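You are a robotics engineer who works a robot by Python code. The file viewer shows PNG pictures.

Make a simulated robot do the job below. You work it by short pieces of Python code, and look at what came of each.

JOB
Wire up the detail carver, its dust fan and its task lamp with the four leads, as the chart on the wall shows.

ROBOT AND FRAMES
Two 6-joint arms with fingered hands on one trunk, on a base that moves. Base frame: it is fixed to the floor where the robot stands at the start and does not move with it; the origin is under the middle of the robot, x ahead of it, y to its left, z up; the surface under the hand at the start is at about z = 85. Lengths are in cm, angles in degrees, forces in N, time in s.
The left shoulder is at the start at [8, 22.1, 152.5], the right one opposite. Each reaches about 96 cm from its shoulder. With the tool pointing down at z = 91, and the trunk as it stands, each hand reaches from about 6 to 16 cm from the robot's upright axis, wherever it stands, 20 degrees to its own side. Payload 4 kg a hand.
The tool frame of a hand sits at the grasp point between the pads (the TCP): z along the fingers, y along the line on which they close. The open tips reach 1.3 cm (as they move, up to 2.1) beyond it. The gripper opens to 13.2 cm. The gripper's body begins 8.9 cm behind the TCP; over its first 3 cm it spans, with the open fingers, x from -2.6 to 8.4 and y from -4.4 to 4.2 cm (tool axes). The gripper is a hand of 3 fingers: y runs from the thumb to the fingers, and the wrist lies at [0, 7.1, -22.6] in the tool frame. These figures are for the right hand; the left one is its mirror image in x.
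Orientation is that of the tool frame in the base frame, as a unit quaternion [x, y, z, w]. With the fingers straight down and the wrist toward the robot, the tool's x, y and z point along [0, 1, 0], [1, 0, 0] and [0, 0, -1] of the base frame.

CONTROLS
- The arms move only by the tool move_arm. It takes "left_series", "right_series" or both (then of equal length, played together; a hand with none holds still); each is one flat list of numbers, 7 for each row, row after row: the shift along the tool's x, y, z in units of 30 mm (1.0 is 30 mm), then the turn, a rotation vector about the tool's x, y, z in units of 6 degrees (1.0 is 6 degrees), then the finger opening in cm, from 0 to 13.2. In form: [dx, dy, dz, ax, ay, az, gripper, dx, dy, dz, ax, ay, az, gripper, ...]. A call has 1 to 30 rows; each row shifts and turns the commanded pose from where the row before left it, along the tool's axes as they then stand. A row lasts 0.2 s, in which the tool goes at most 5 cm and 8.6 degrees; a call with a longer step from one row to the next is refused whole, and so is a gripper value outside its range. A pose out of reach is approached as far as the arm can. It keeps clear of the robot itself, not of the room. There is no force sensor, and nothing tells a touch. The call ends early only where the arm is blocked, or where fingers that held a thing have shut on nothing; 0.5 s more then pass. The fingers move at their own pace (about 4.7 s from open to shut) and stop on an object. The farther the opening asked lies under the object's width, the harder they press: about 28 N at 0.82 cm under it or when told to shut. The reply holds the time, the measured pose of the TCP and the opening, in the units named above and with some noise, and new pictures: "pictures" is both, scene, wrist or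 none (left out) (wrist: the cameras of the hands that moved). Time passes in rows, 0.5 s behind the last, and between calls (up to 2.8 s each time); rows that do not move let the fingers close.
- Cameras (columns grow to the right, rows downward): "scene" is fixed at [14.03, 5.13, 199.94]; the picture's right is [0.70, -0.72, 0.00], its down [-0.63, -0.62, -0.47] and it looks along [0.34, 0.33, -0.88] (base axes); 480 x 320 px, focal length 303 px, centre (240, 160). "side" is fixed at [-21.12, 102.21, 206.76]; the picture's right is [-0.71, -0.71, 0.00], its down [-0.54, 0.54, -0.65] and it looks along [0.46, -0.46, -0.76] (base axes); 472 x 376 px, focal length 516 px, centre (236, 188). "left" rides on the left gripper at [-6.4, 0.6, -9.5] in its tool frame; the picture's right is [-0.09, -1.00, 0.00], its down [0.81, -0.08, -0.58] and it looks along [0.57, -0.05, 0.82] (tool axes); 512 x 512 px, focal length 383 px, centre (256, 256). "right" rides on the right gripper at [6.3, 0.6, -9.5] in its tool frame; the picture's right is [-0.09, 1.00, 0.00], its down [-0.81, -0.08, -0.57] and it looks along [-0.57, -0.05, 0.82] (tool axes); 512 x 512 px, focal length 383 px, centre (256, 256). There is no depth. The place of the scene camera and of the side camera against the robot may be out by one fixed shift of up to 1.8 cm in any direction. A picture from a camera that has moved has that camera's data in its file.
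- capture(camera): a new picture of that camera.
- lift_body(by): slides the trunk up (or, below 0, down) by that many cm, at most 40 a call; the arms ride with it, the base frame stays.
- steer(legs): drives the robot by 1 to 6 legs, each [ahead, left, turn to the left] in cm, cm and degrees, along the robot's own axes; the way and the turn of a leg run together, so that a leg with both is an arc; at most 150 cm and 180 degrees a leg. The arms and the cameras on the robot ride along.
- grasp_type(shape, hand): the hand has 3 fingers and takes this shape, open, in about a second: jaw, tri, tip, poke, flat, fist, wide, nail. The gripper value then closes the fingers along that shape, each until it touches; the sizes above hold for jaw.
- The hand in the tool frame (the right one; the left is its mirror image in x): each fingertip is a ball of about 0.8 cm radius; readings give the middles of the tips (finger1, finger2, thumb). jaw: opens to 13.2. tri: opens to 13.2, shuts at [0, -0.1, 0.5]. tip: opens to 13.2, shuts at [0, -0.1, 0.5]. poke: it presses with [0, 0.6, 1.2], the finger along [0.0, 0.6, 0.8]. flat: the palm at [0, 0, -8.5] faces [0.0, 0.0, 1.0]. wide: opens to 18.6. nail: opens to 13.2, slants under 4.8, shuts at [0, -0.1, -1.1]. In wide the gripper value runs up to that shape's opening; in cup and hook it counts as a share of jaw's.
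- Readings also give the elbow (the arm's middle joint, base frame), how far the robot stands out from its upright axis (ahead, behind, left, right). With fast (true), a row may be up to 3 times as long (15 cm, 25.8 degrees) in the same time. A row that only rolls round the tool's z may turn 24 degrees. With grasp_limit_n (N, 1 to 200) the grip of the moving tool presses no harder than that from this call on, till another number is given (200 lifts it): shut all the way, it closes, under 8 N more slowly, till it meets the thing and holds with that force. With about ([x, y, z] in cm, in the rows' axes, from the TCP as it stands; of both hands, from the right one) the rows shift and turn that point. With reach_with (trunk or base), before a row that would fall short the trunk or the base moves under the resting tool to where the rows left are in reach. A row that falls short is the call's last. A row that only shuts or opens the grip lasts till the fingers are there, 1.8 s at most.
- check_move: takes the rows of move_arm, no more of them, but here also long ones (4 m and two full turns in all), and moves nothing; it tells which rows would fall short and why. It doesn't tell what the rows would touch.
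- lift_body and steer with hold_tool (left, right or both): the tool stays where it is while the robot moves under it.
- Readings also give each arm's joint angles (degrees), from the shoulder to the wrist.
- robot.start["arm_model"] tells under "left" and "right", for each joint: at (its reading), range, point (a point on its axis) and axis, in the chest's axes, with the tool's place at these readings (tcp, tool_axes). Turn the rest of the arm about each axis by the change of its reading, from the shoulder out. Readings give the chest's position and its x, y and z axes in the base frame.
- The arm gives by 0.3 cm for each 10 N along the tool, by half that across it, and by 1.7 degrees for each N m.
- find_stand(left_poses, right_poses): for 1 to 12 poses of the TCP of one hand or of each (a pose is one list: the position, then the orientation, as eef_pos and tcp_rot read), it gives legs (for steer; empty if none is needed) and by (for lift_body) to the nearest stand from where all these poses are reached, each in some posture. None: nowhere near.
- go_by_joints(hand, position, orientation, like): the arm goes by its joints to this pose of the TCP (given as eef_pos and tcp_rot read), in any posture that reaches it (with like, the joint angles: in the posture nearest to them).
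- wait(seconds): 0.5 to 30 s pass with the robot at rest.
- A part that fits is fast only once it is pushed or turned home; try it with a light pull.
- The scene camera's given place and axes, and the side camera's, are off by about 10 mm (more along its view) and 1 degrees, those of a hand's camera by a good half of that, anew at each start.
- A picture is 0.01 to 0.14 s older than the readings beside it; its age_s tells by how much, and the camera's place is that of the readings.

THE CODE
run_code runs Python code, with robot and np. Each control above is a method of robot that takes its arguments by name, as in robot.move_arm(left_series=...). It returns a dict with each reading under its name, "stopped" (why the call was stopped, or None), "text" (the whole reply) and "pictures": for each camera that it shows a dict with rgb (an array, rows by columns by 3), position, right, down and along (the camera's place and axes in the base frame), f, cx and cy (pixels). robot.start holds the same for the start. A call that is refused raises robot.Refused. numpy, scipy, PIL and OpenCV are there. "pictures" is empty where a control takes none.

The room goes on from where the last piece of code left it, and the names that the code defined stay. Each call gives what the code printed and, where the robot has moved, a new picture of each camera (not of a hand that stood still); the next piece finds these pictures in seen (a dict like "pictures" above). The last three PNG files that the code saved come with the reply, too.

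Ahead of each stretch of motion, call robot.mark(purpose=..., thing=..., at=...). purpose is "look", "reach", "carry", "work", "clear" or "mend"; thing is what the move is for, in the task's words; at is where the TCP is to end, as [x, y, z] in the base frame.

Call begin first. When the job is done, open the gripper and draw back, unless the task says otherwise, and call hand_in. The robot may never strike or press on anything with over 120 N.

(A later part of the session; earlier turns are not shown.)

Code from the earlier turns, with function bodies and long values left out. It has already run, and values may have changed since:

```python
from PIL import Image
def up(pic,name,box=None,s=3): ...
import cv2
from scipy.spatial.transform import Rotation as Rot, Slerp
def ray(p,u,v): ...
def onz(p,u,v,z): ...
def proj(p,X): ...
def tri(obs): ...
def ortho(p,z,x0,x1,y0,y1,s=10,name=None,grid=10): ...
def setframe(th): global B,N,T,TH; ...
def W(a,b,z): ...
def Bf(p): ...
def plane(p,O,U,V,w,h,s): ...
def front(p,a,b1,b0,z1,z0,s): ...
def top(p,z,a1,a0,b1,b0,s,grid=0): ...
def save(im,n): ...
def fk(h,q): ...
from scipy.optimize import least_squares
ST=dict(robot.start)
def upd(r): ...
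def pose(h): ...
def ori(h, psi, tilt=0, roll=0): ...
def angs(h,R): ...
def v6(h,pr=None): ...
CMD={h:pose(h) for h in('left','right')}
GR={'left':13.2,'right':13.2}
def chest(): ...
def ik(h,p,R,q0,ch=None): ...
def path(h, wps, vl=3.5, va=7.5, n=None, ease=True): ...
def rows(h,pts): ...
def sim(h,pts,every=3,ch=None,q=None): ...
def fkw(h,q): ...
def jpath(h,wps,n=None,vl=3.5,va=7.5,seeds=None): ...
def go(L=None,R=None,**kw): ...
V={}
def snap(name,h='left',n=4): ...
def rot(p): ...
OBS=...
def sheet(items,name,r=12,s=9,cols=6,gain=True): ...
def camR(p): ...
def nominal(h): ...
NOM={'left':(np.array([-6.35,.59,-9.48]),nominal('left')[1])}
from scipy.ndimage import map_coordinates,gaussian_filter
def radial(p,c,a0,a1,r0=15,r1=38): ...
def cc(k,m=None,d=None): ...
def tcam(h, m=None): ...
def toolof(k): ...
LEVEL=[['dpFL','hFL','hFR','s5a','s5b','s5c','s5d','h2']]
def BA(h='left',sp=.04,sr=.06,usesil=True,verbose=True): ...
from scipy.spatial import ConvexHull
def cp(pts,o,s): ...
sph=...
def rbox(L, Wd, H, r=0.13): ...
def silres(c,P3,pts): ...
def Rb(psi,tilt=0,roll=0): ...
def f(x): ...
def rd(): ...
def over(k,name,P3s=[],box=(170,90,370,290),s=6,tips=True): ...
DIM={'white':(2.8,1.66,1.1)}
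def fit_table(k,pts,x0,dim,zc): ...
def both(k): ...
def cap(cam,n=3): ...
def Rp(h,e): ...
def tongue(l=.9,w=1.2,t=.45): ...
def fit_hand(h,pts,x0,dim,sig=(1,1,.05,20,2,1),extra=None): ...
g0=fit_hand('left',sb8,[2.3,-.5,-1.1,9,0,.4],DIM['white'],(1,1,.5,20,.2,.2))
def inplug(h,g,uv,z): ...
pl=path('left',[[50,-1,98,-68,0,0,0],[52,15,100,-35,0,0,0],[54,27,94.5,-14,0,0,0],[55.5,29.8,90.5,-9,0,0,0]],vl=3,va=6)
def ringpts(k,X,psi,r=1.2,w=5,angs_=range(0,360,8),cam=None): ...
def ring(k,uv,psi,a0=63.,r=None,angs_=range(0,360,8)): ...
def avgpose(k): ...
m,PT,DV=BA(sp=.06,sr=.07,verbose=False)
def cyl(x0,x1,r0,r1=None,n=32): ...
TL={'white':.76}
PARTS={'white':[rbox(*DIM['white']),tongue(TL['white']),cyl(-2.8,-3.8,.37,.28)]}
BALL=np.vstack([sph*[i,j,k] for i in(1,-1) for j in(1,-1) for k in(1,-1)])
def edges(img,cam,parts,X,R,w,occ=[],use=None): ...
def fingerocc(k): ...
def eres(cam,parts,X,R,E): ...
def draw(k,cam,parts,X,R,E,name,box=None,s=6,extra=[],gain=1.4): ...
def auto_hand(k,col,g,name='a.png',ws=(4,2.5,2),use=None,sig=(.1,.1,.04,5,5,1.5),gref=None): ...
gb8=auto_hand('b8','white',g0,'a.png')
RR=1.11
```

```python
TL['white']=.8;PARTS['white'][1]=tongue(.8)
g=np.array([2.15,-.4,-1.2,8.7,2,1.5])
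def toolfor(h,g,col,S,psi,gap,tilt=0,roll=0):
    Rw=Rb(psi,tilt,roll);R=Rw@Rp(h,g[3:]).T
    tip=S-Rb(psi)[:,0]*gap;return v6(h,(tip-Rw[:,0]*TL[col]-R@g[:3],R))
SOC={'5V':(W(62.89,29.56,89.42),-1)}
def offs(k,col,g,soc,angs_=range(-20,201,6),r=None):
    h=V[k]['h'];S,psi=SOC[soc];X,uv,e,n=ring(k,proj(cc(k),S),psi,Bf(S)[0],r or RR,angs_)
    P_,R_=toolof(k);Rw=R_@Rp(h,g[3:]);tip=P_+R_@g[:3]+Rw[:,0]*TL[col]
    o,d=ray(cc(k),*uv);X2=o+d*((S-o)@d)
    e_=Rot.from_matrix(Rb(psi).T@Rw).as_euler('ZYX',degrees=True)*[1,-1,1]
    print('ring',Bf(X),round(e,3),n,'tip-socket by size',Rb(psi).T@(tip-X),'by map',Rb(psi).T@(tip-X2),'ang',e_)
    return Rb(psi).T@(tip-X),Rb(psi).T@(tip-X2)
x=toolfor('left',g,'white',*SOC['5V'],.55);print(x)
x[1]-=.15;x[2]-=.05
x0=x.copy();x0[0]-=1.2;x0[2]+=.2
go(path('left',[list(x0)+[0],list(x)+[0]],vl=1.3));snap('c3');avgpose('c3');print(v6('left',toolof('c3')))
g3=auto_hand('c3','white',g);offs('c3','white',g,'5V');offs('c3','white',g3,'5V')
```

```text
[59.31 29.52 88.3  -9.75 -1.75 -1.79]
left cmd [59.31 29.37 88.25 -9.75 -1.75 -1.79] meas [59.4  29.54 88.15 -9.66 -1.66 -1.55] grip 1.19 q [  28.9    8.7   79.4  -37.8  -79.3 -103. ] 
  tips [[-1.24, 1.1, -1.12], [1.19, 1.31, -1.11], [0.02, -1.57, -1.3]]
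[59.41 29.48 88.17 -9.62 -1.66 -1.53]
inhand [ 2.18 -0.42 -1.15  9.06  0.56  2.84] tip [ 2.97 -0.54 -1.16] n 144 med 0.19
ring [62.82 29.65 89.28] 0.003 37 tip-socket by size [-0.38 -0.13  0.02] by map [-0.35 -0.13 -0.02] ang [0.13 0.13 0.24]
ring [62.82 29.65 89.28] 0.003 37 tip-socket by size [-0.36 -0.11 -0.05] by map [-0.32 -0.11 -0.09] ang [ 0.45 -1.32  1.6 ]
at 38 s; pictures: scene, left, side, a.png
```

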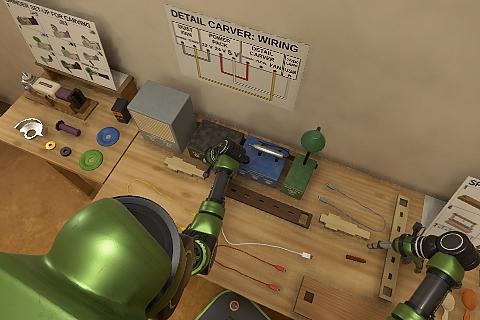

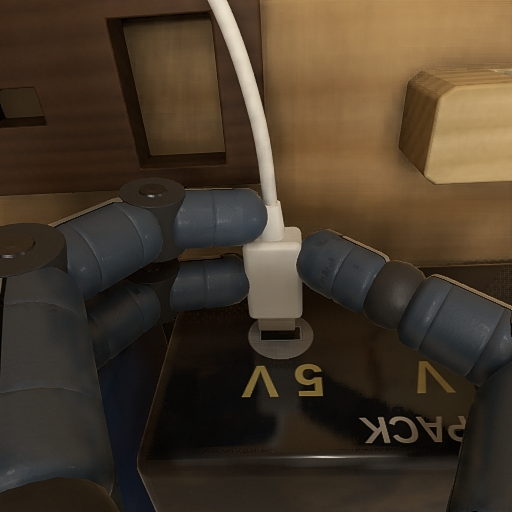

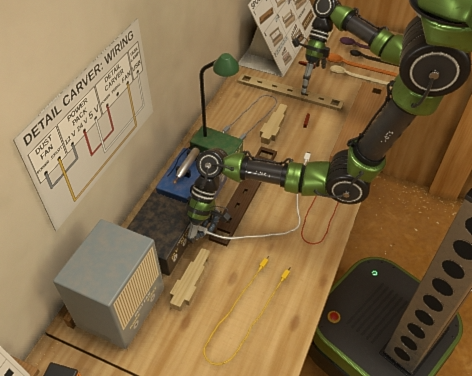

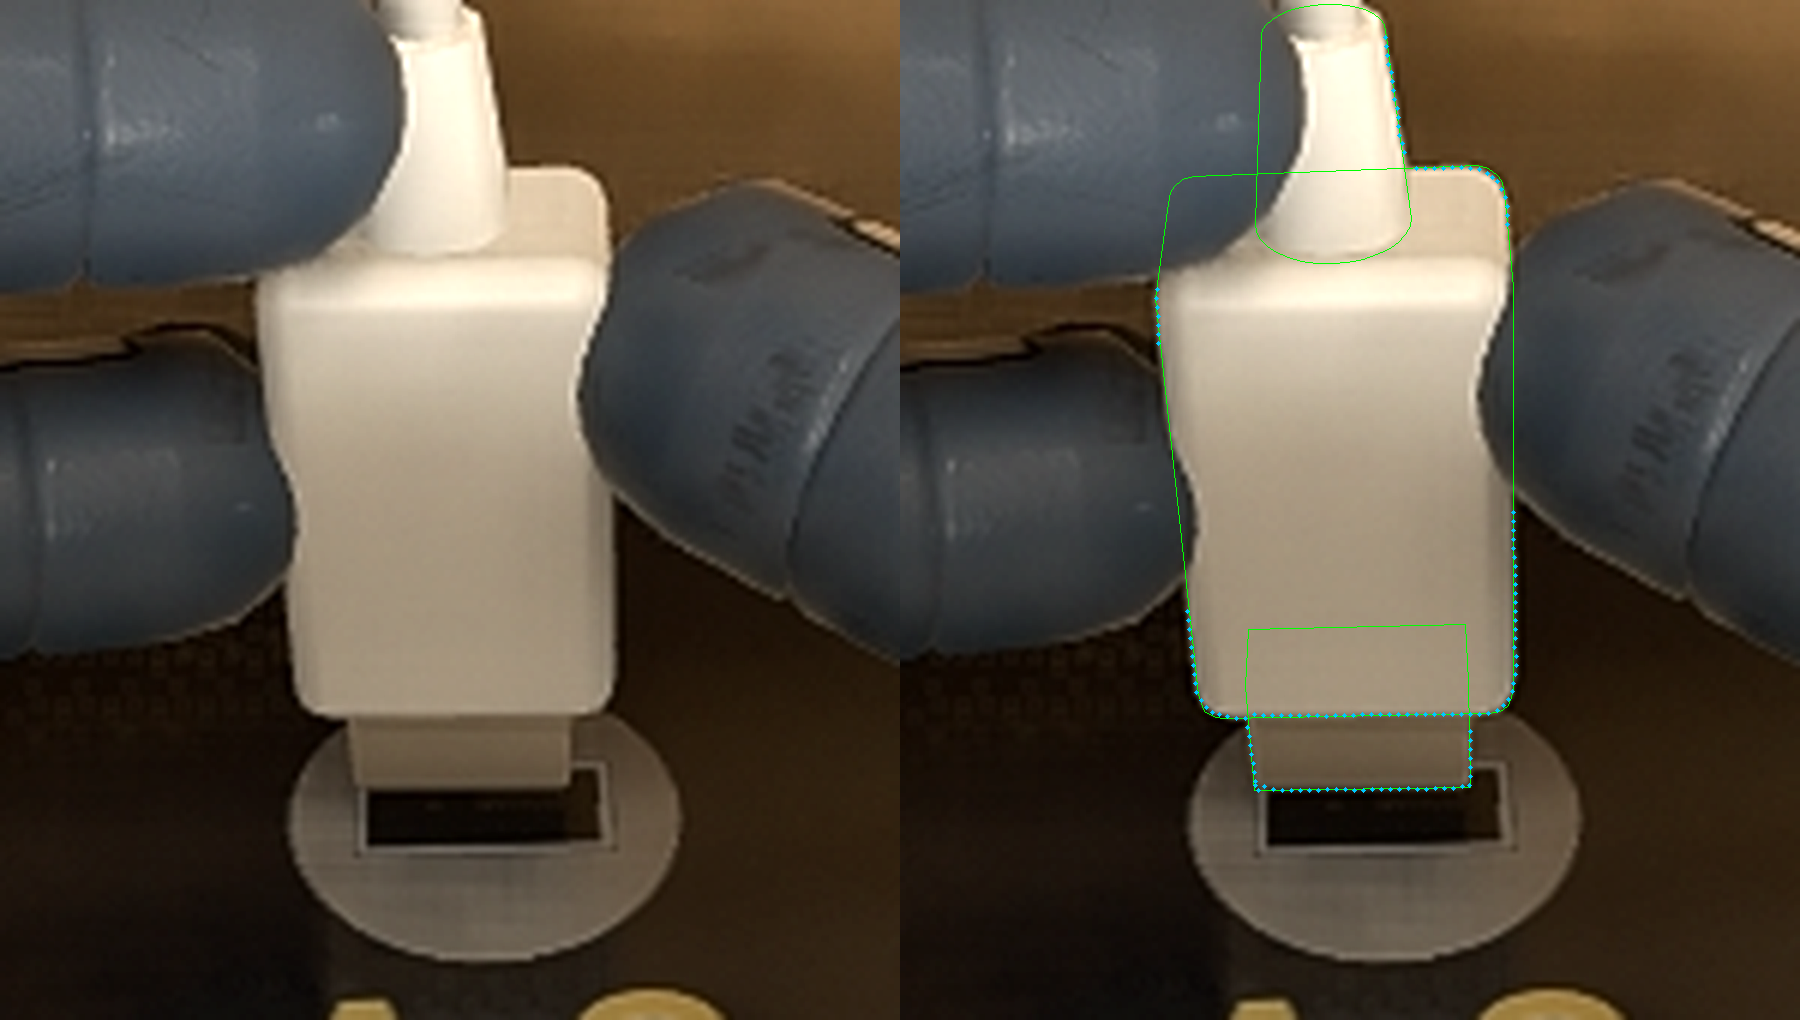

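```python
def nudge(h,psi,ds,grip=None,**kw):
    x=v6(h,CMD[h]);pts=[]
    for d in ds:
        d=list(d)+[0]*(6-len(d));pts.append(np.r_[x[:3]+Bf(Rb(psi)@np.array(d[:3],float)),x[3:]+d[3:6],GR[h] if grip is None else grip])
    return go(**{'L' if h=='left' else 'R':pts},**kw)
def look(k,h='left'):
    snap(k,h);avgpose(k);print(k,'avg',v6(h,toolof(k)),'minus cmd',v6(h,toolof(k))-v6(h,CMD[h]))
robot.mark(purpose='work',thing='white plug into the 5 V socket',at=W(60.6,29.6,88.2).round(1).tolist())
g=(g+g3)/2
nudge('left',-1,[(.12,.12,.04),(.33,.12,.04)]);look('c4')
g4=auto_hand('c4','white',g);offs('c4','white',g,'5V');
```

```text
left cmd [59.64 29.49 88.29 -9.75 -1.75 -1.79] meas [59.7  29.56 88.4  -9.55 -1.66 -1.55] grip 1.19 q [  29.     9.2   79.   -37.8  -79.3 -103.1] 
  tips [[-1.18, 1.12, -1.18], [1.19, 1.31, -1.11], [0.02, -1.57, -1.3]]
c4 avg [59.75 29.56 88.35 -9.55 -1.66 -1.53] minus cmd [0.1  0.07 0.06 0.21 0.09 0.26]
inhand [ 2.15 -0.41 -1.12  9.07 -0.11  3.49] tip [ 2.94 -0.54 -1.12] n 138 med 0.11
ring [62.92 29.6  89.32] 0.003 37 tip-socket by size [-0.14  0.01  0.12] by map [-0.07  0.01  0.06] ang [ 0.36 -0.59  0.92]
at 39 s; pictures: scene, side, a.png
```

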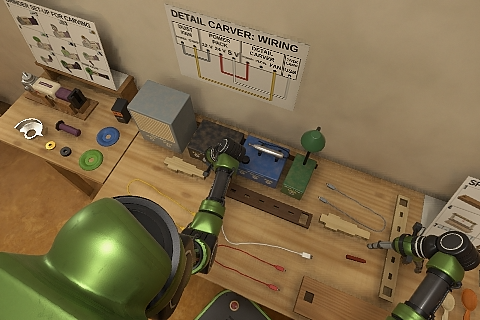

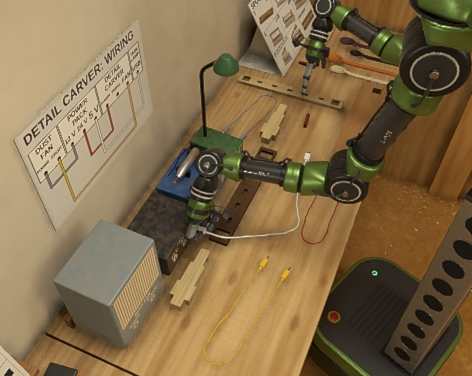

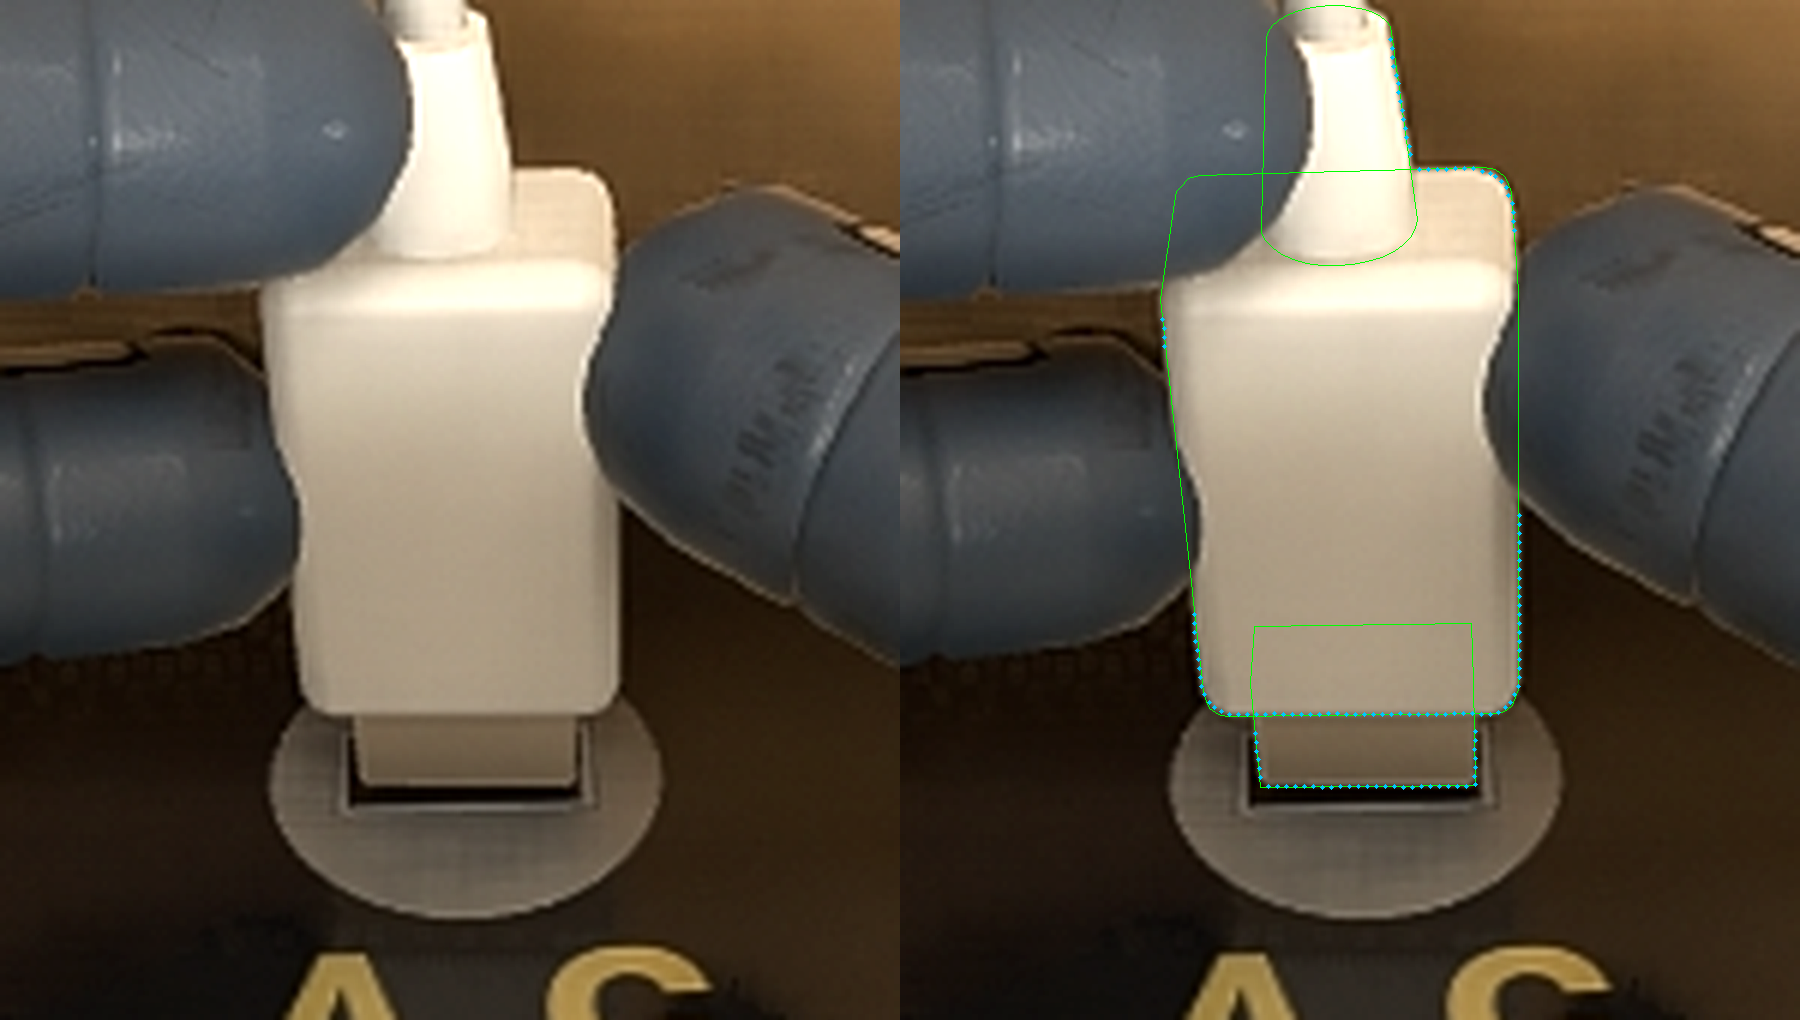

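```python
nudge('left',-1,[(.17,0,-.02),(.34,0,-.03),(.5,0,-.03)]);look('c5')
g5=auto_hand('c5','white',g4,use=[0,2]);offs('c5','white',g5,'5V',range(20,161,5));
```

```text
left cmd [60.14 29.48 88.26 -9.75 -1.75 -1.79] meas [60.01 29.56 88.3  -9.44 -1.78 -1.54] grip 1.18 q [  28.9    9.8   78.2  -37.8  -79.3 -103. ] 
  tips [[-1.18, 1.12, -1.18], [1.17, 1.36, -1.02], [0.02, -1.57, -1.3]]
c5 avg [60.07 29.54 88.36 -9.52 -1.74 -1.51] minus cmd [-0.08  0.06  0.1   0.24  0.01  0.28]
inhand [ 2.1  -0.37 -1.1   8.57 -1.16  3.68] tip [ 2.89 -0.49 -1.08] n 101 med 0.2
ring [62.95 29.57 89.38] 0.003 29 tip-socket by size [ 0.09 -0.   -0.05] by map [ 0.14 -0.   -0.09] ang [ 0.03 -3.1   2.45]
at 40 s; pictures: scene, side, a.png
```

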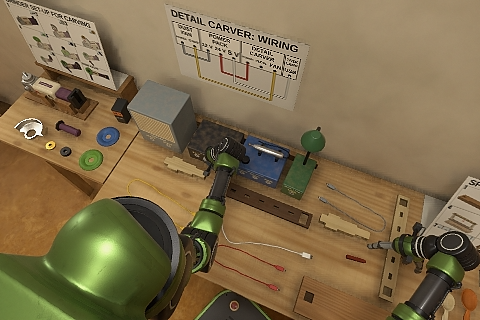

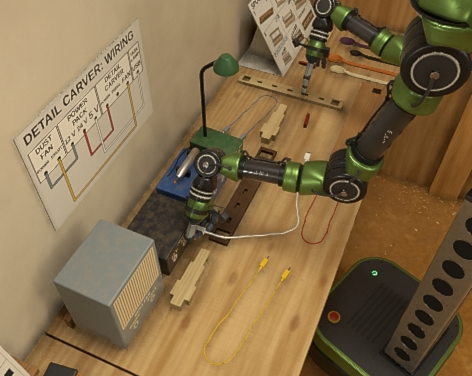

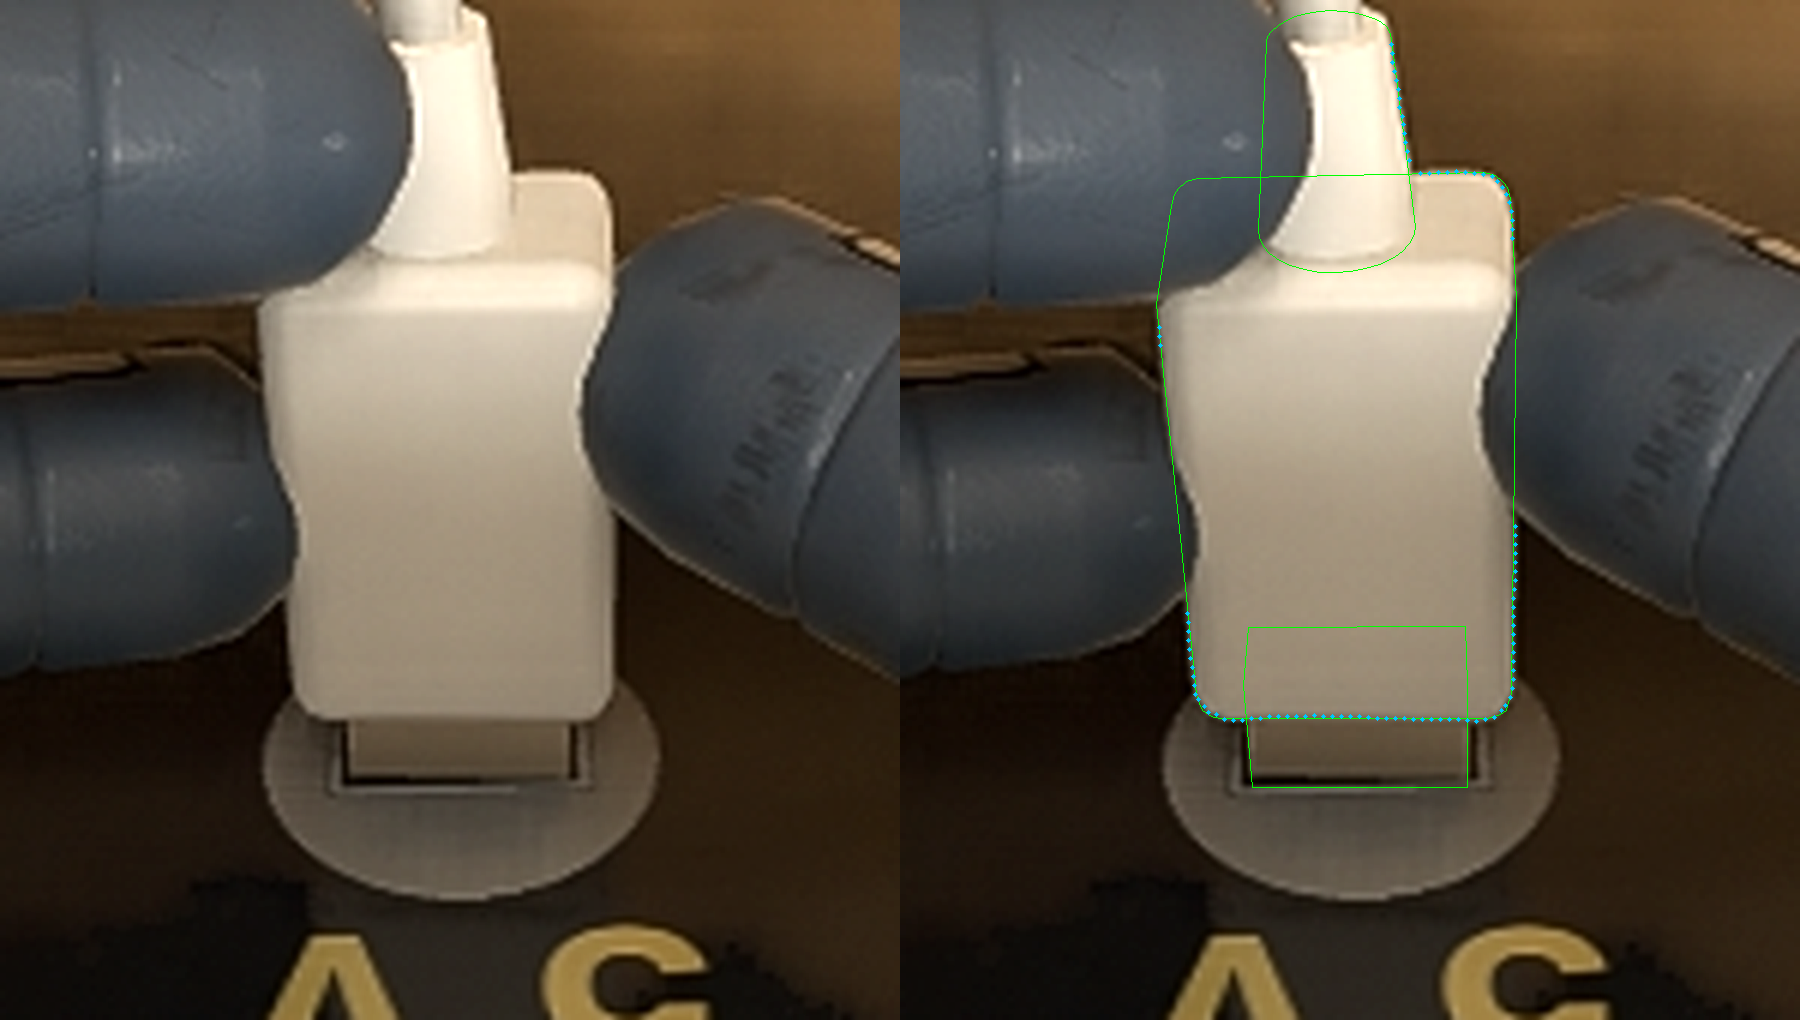

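```python
def zoom(ks,box,s,name='a.png',gain=1.8):
    save(np.hstack([np.clip(np.array(Image.fromarray(V[k]['rgb']).crop(box).resize(((box[2]-box[0])*s,(box[3]-box[1])*s),Image.BICUBIC))*gain,0,255).astype(np.uint8) for k in ks]),name)
snap('c5b',n=8)
zoom(['c4','c5b'],(240,300,314,356),12)
```

```text
at 40 s; pictures: a.png
```

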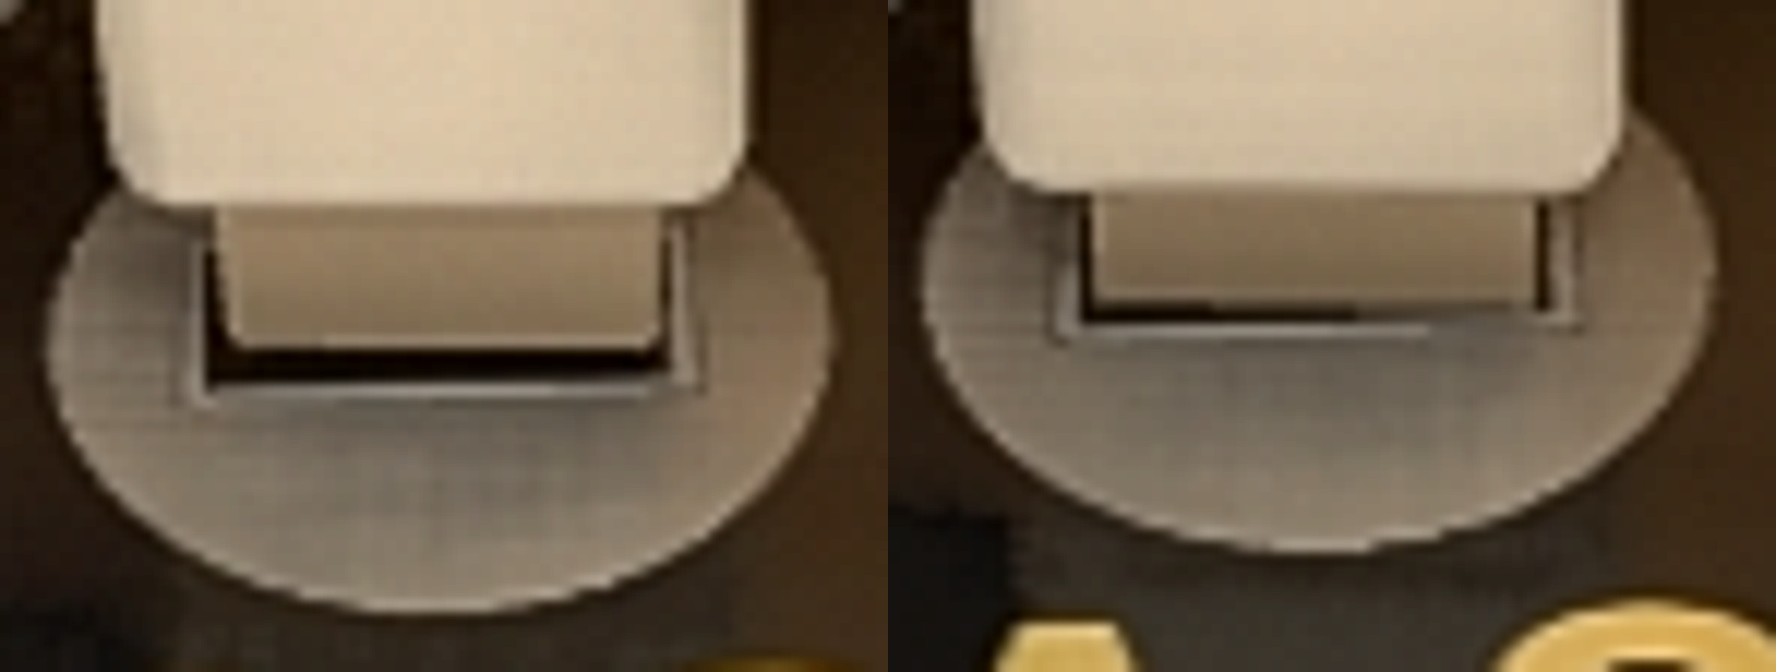

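```python
def turn(h,g,col,psi,steps,**kw):
    # steps: (dx,dy,dz,dyaw,dpitch,droll) of the plug about its tip, in the socket's axes, from the commanded pose
    p,R=CMD[h];tip=p+R@(g[:3]+Rp(h,g[3:])[:,0]*TL[col]);Rs=Rb(psi);pts=[]
    for d in steps:
        d=np.array(list(d)+[0]*(6-len(d)),float);Q=Rs@Rot.from_euler('ZYX',d[3:]*[1,-1,1],degrees=True).as_matrix()@Rs.T
        pts.append(np.r_[v6(h,(tip+Rs@d[:3]+Q@(p-tip),Q@R)),GR[h]])
    return go(**{'L' if h=='left' else 'R':pts},**kw)
turn('left',g5,'white',-1,[(0,0,0,0,.7,-1.2),(.12,0,0,0,1.2,-2),(.3,0,0,0,1.2,-2)],grasp_limit_n=10);look('c6')
g6=auto_hand('c6','white',g5,use=[0,2]);offs('c6','white',g6,'5V',range(20,161,5));
```

```text
left cmd [60.46 29.44 88.2  -9.81 -0.26 -3.58] meas [ 60.23  29.56  88.44 -10.11  -0.35  -3.42] grip 1.14 q [  30.     9.4   78.9  -35.4  -78.  -104.1] 
  tips [[-1.18, 1.12, -1.18], [1.17, 1.36, -1.02], [0.04, -1.39, -1.38]]
c6 avg [ 60.25  29.58  88.41 -10.03  -0.36  -3.42] minus cmd [-0.21  0.14  0.21 -0.23 -0.1   0.16]
inhand [ 2.04 -0.34 -1.07  8.14 -2.06  3.91] tip [ 2.83 -0.45 -1.04] n 92 med 0.2
ring [62.94 29.61 89.4 ] 0.003 29 tip-socket by size [ 0.2  -0.02  0.  ] by map [ 0.23 -0.02 -0.03] ang [-1.03 -2.89  0.57]
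at 41 s; pictures: scene, side, a.png
```

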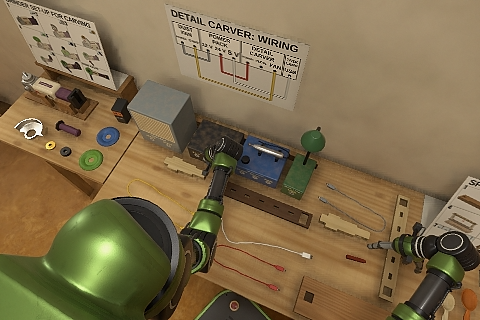

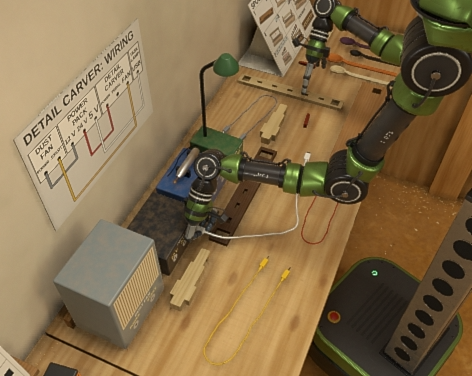

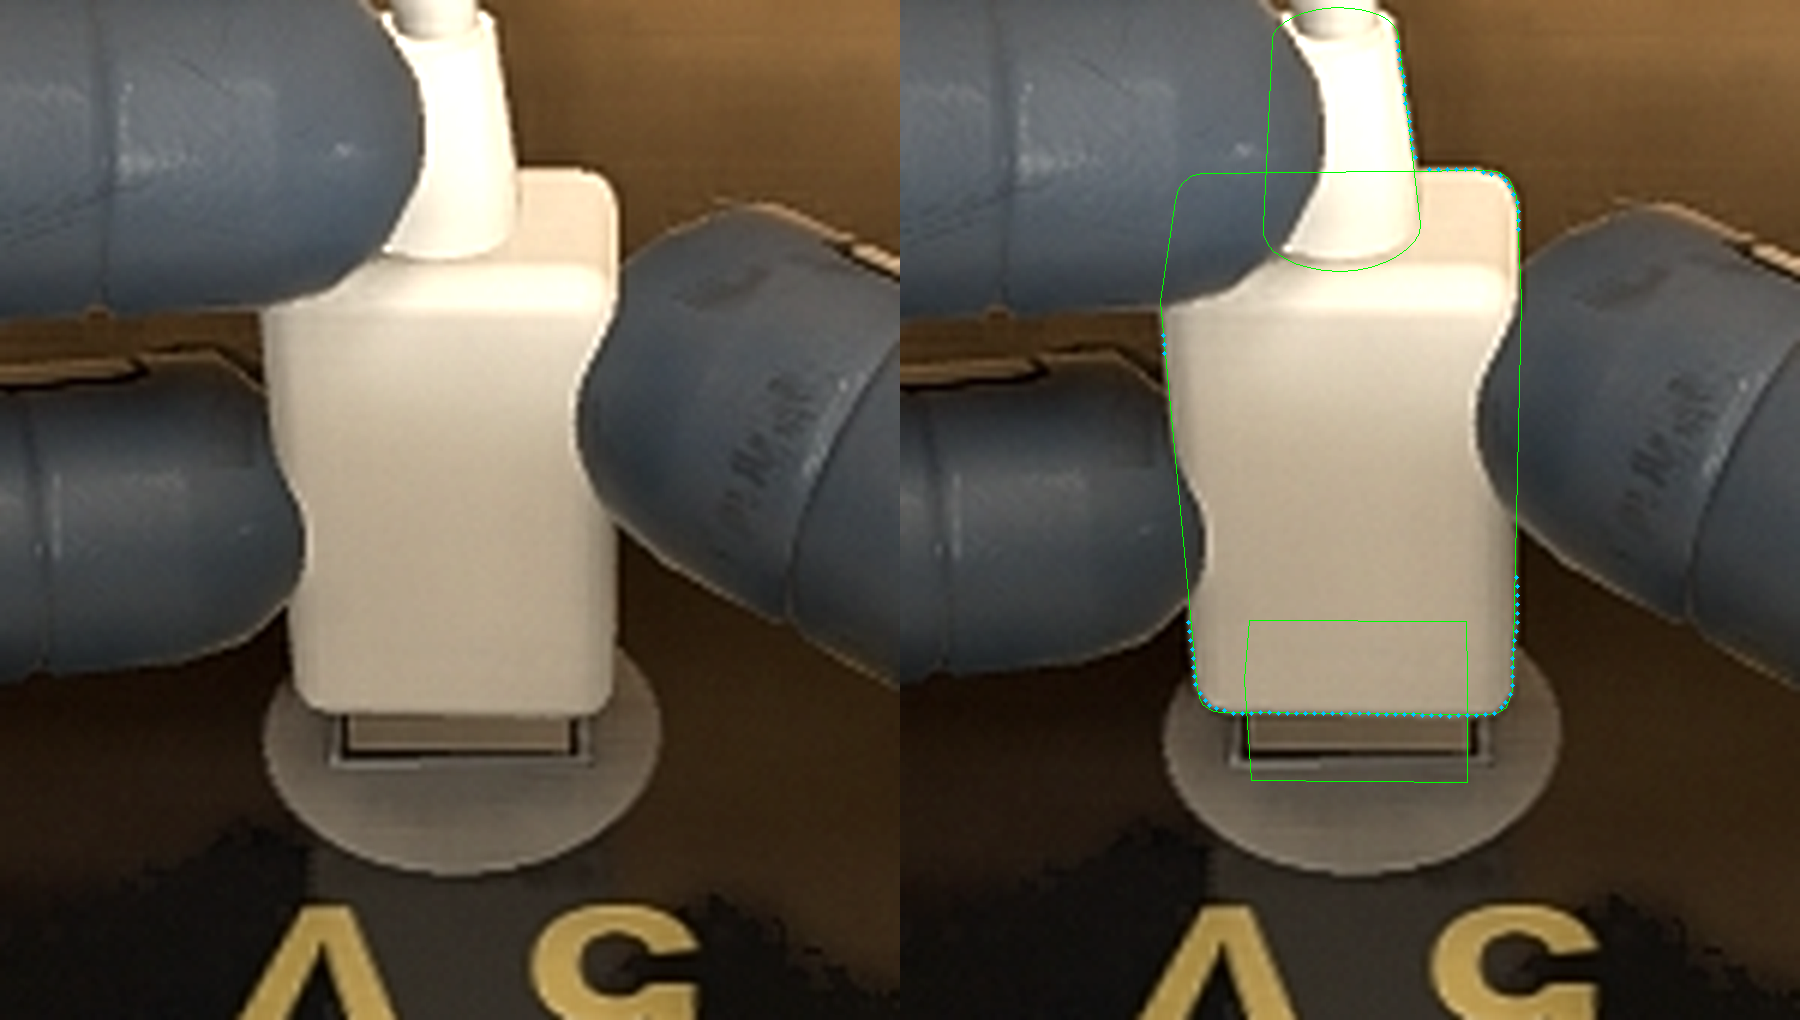

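```python
turn('left',g6,'white',-1,[(.13,0,-.06,.3),(.27,0,-.1,.5),(.42,0,-.12,.7)]);look('c7')
g7=auto_hand('c7','white',g6,use=[0,2]);offs('c7','white',g7,'5V',range(25,156,5));
```

```text
left cmd [60.89 29.4  88.08 -9.11 -0.26 -3.58] meas [60.42 29.42 88.07 -8.95 -0.37 -3.3 ] grip 1.15 q [  29.8   10.2   77.4  -35.7  -78.3 -102.6] 
  tips [[-1.18, 1.12, -1.18], [1.23, 1.28, -1.13], [0.04, -1.39, -1.38]]
c7 avg [60.46 29.44 88.11 -8.98 -0.31 -3.31] minus cmd [-0.43  0.05  0.03  0.13 -0.05  0.27]
inhand [ 1.96 -0.37 -1.19  9.4   2.14  3.63] tip [ 2.75 -0.5  -1.22] n 95 med 0.2
ring [62.96 29.59 89.32] 0.003 27 tip-socket by size [ 0.31 -0.01 -0.03] by map [ 0.4  -0.01 -0.12] ang [1.52 1.28 0.41]
at 42 s; pictures: scene, side, a.png
```

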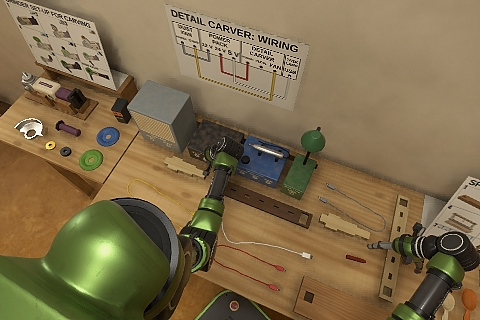

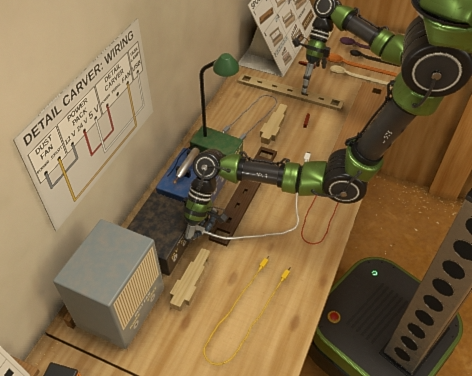

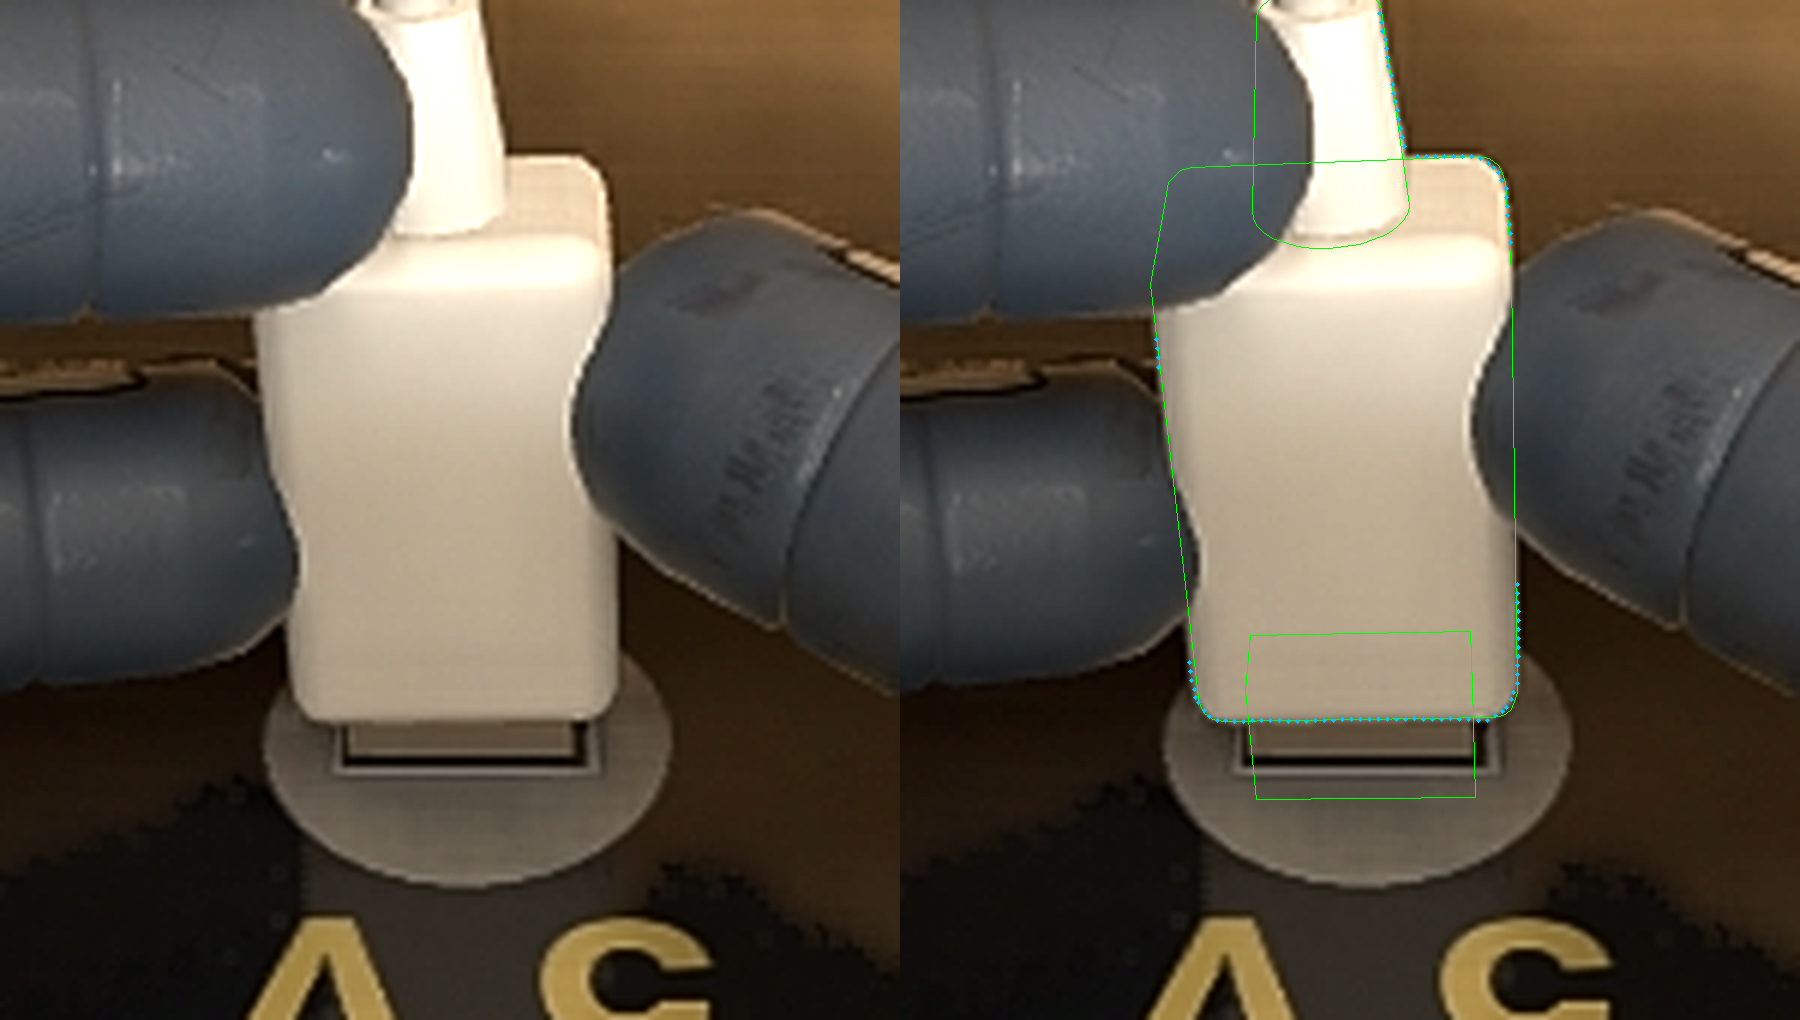

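```python
print(ST['text'])
snap('c7b',n=6)
zoom(['c4','c7b'],(0,0,512,512),2,gain=1.5)
zoom(['c6','c7b'],(238,290,312,350),12,'b.png')
D2=cap('side',6);up(D2,'c.png',(150,170,270,270),9)
print(v6('left',fkw('left',ST['left_joint angles'])),v6('left',toolof('c7b')))
```

```text
clock: 42.5
left_eef_pos: [45.26, 49.68, 88.07]
left_tcp_rot: [0.993, 0.111, 0.0, 0.029]
left_grip_width: 1.15
left_shape: nail
left_fingertips: [[-1.18, 1.12, -1.18], [1.23, 1.28, -1.13], [0.04, -1.39, -1.38]]
left_joint angles: [29.8, 10.2, 0.0, 77.4, -35.7, -78.3, -102.6]
left_elbow: [17.0, 26.91, 116.04]
right_eef_pos: [59.94, -16.25, 97.97]
right_tcp_rot: [0.989, 0.147, 0.007, 0.033]
right_grip_width: 13.2
right_shape: jaw
right_fingertips: [[1.2, 7.38, 0.47], [-1.19, 7.4, 0.52], [-0.02, -7.52, 0.38]]
right_joint angles: [-0.6, 24.5, 0.0, 73.6, 36.1, -105.8, 81.5]
right_elbow: [26.83, -21.79, 119.85]
left joints allow a turn about the tool's z of: [60.0, -80.0]
trunk travel left (down, up): [-77.8, 6.2]
robot x, y, heading: [-0.0, -0.14, 0.1]
stands out: [68.7, 29.0, 57.3, 29.3]
chest position: [0.19, -0.05, 152.53]
chest axes: [[1.0, 0.0002, -0.0007], [-0.0002, 1.0, 0.0], [0.0007, 0.0, 1.0]]
[60.06 29.35 88.34 -8.9  -0.21 -3.36] [60.5  29.46 88.14 -9.01 -0.25 -3.32]
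at 42 s; pictures: b.png, c.png
```

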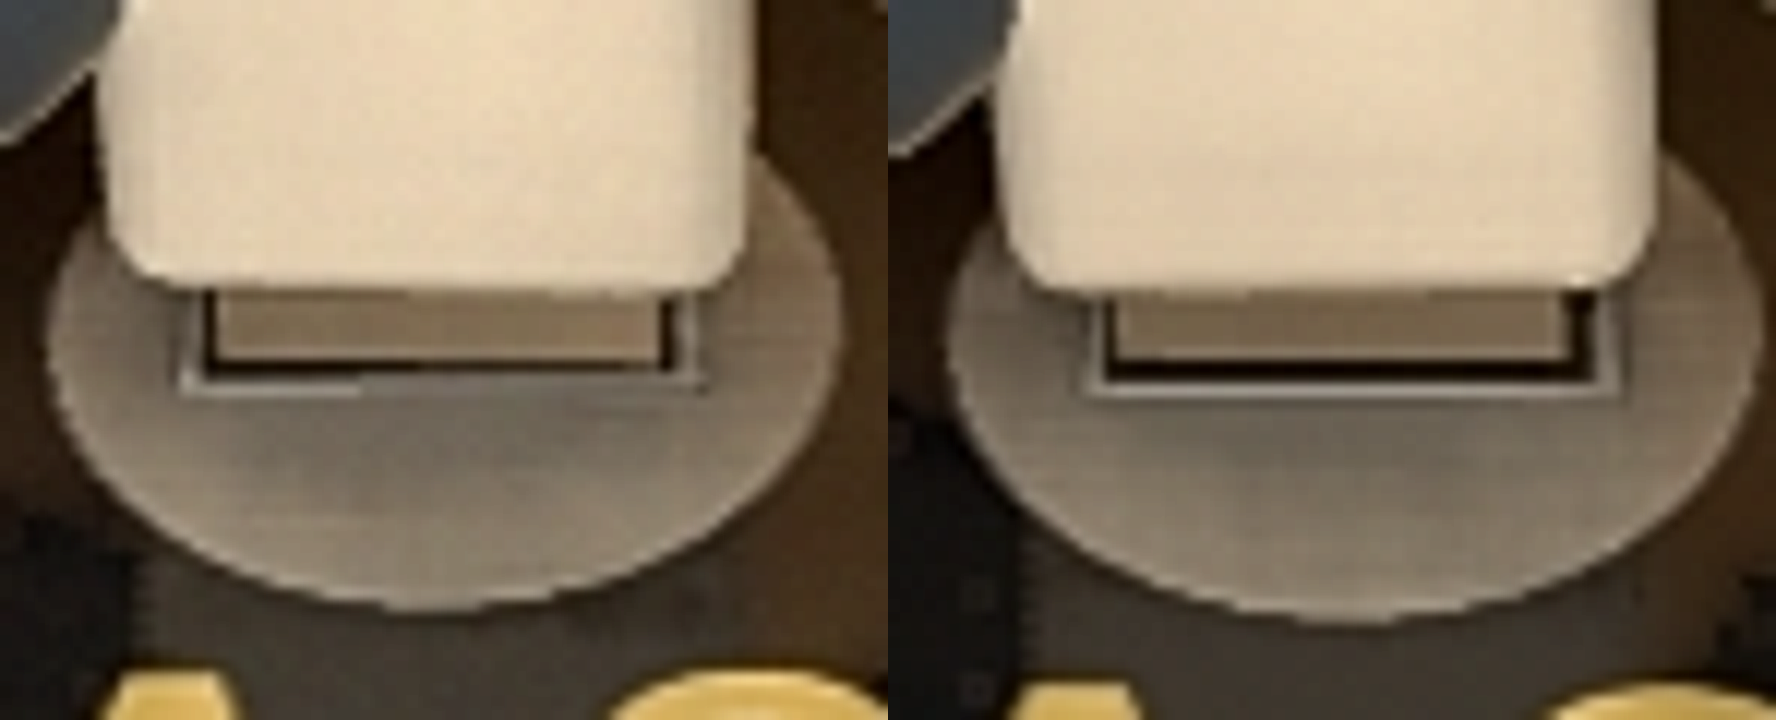

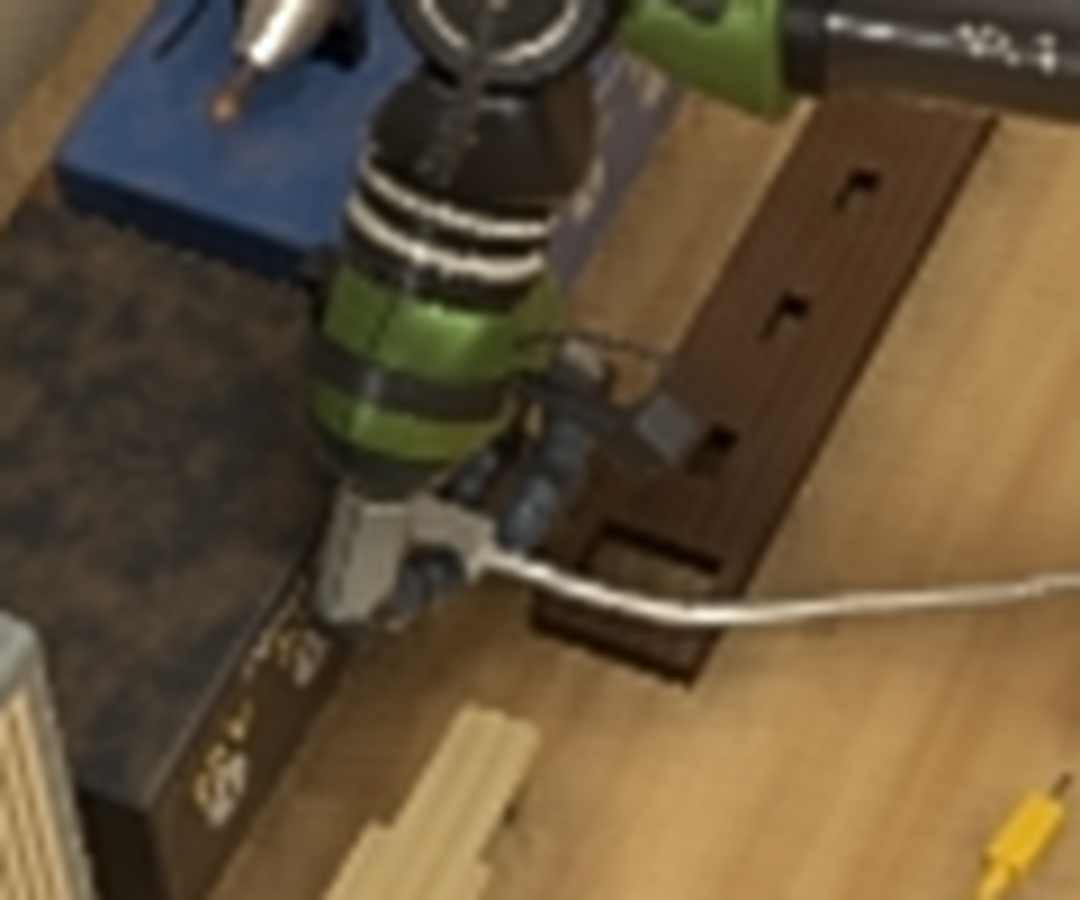

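```python
turn('left',g7,'white',-1,[(0,.02,.02,-.5),(.08,.04,.04,-.8),(.18,.04,.04,-.8),(.18,.04,.04,-.8),(.18,.04,.04,-.8)],grasp_limit_n=15);look('c8')
print(ST['chest position'],ST['chest axes'])
g8=auto_hand('c8','white',g7,use=[0,2]);offs('c8','white',g8,'5V',range(25,156,5));
```

```text
left cmd [61.06 29.47 88.12 -9.91 -0.26 -3.58] meas [60.36 29.58 88.09 -9.66 -0.6  -3.51] grip 1.13 q [  29.9   10.5   77.   -35.5  -78.  -103.6] 
  tips [[-1.18, 1.12, -1.18], [1.23, 1.28, -1.13], [0.04, -1.39, -1.38]]
c8 avg [60.43 29.55 88.1  -9.71 -0.6  -3.51] minus cmd [-0.63  0.08 -0.02  0.19 -0.34  0.07]
[0.16, -0.09, 152.53] [[1.0, 0.0002, -0.0004], [-0.0002, 1.0, 0.0003], [0.0004, -0.0003, 1.0]]
inhand [ 1.95 -0.34 -1.21  9.1   2.4   3.7 ] tip [ 2.74 -0.47 -1.24] n 95 med 0.19
ring [62.79 29.65 89.41] 0.003 27 tip-socket by size [ 0.45 -0.01 -0.12] by map [ 0.41 -0.01 -0.08] ang [0.52 1.25 0.33]
at 44 s; pictures: scene, side, a.png
```

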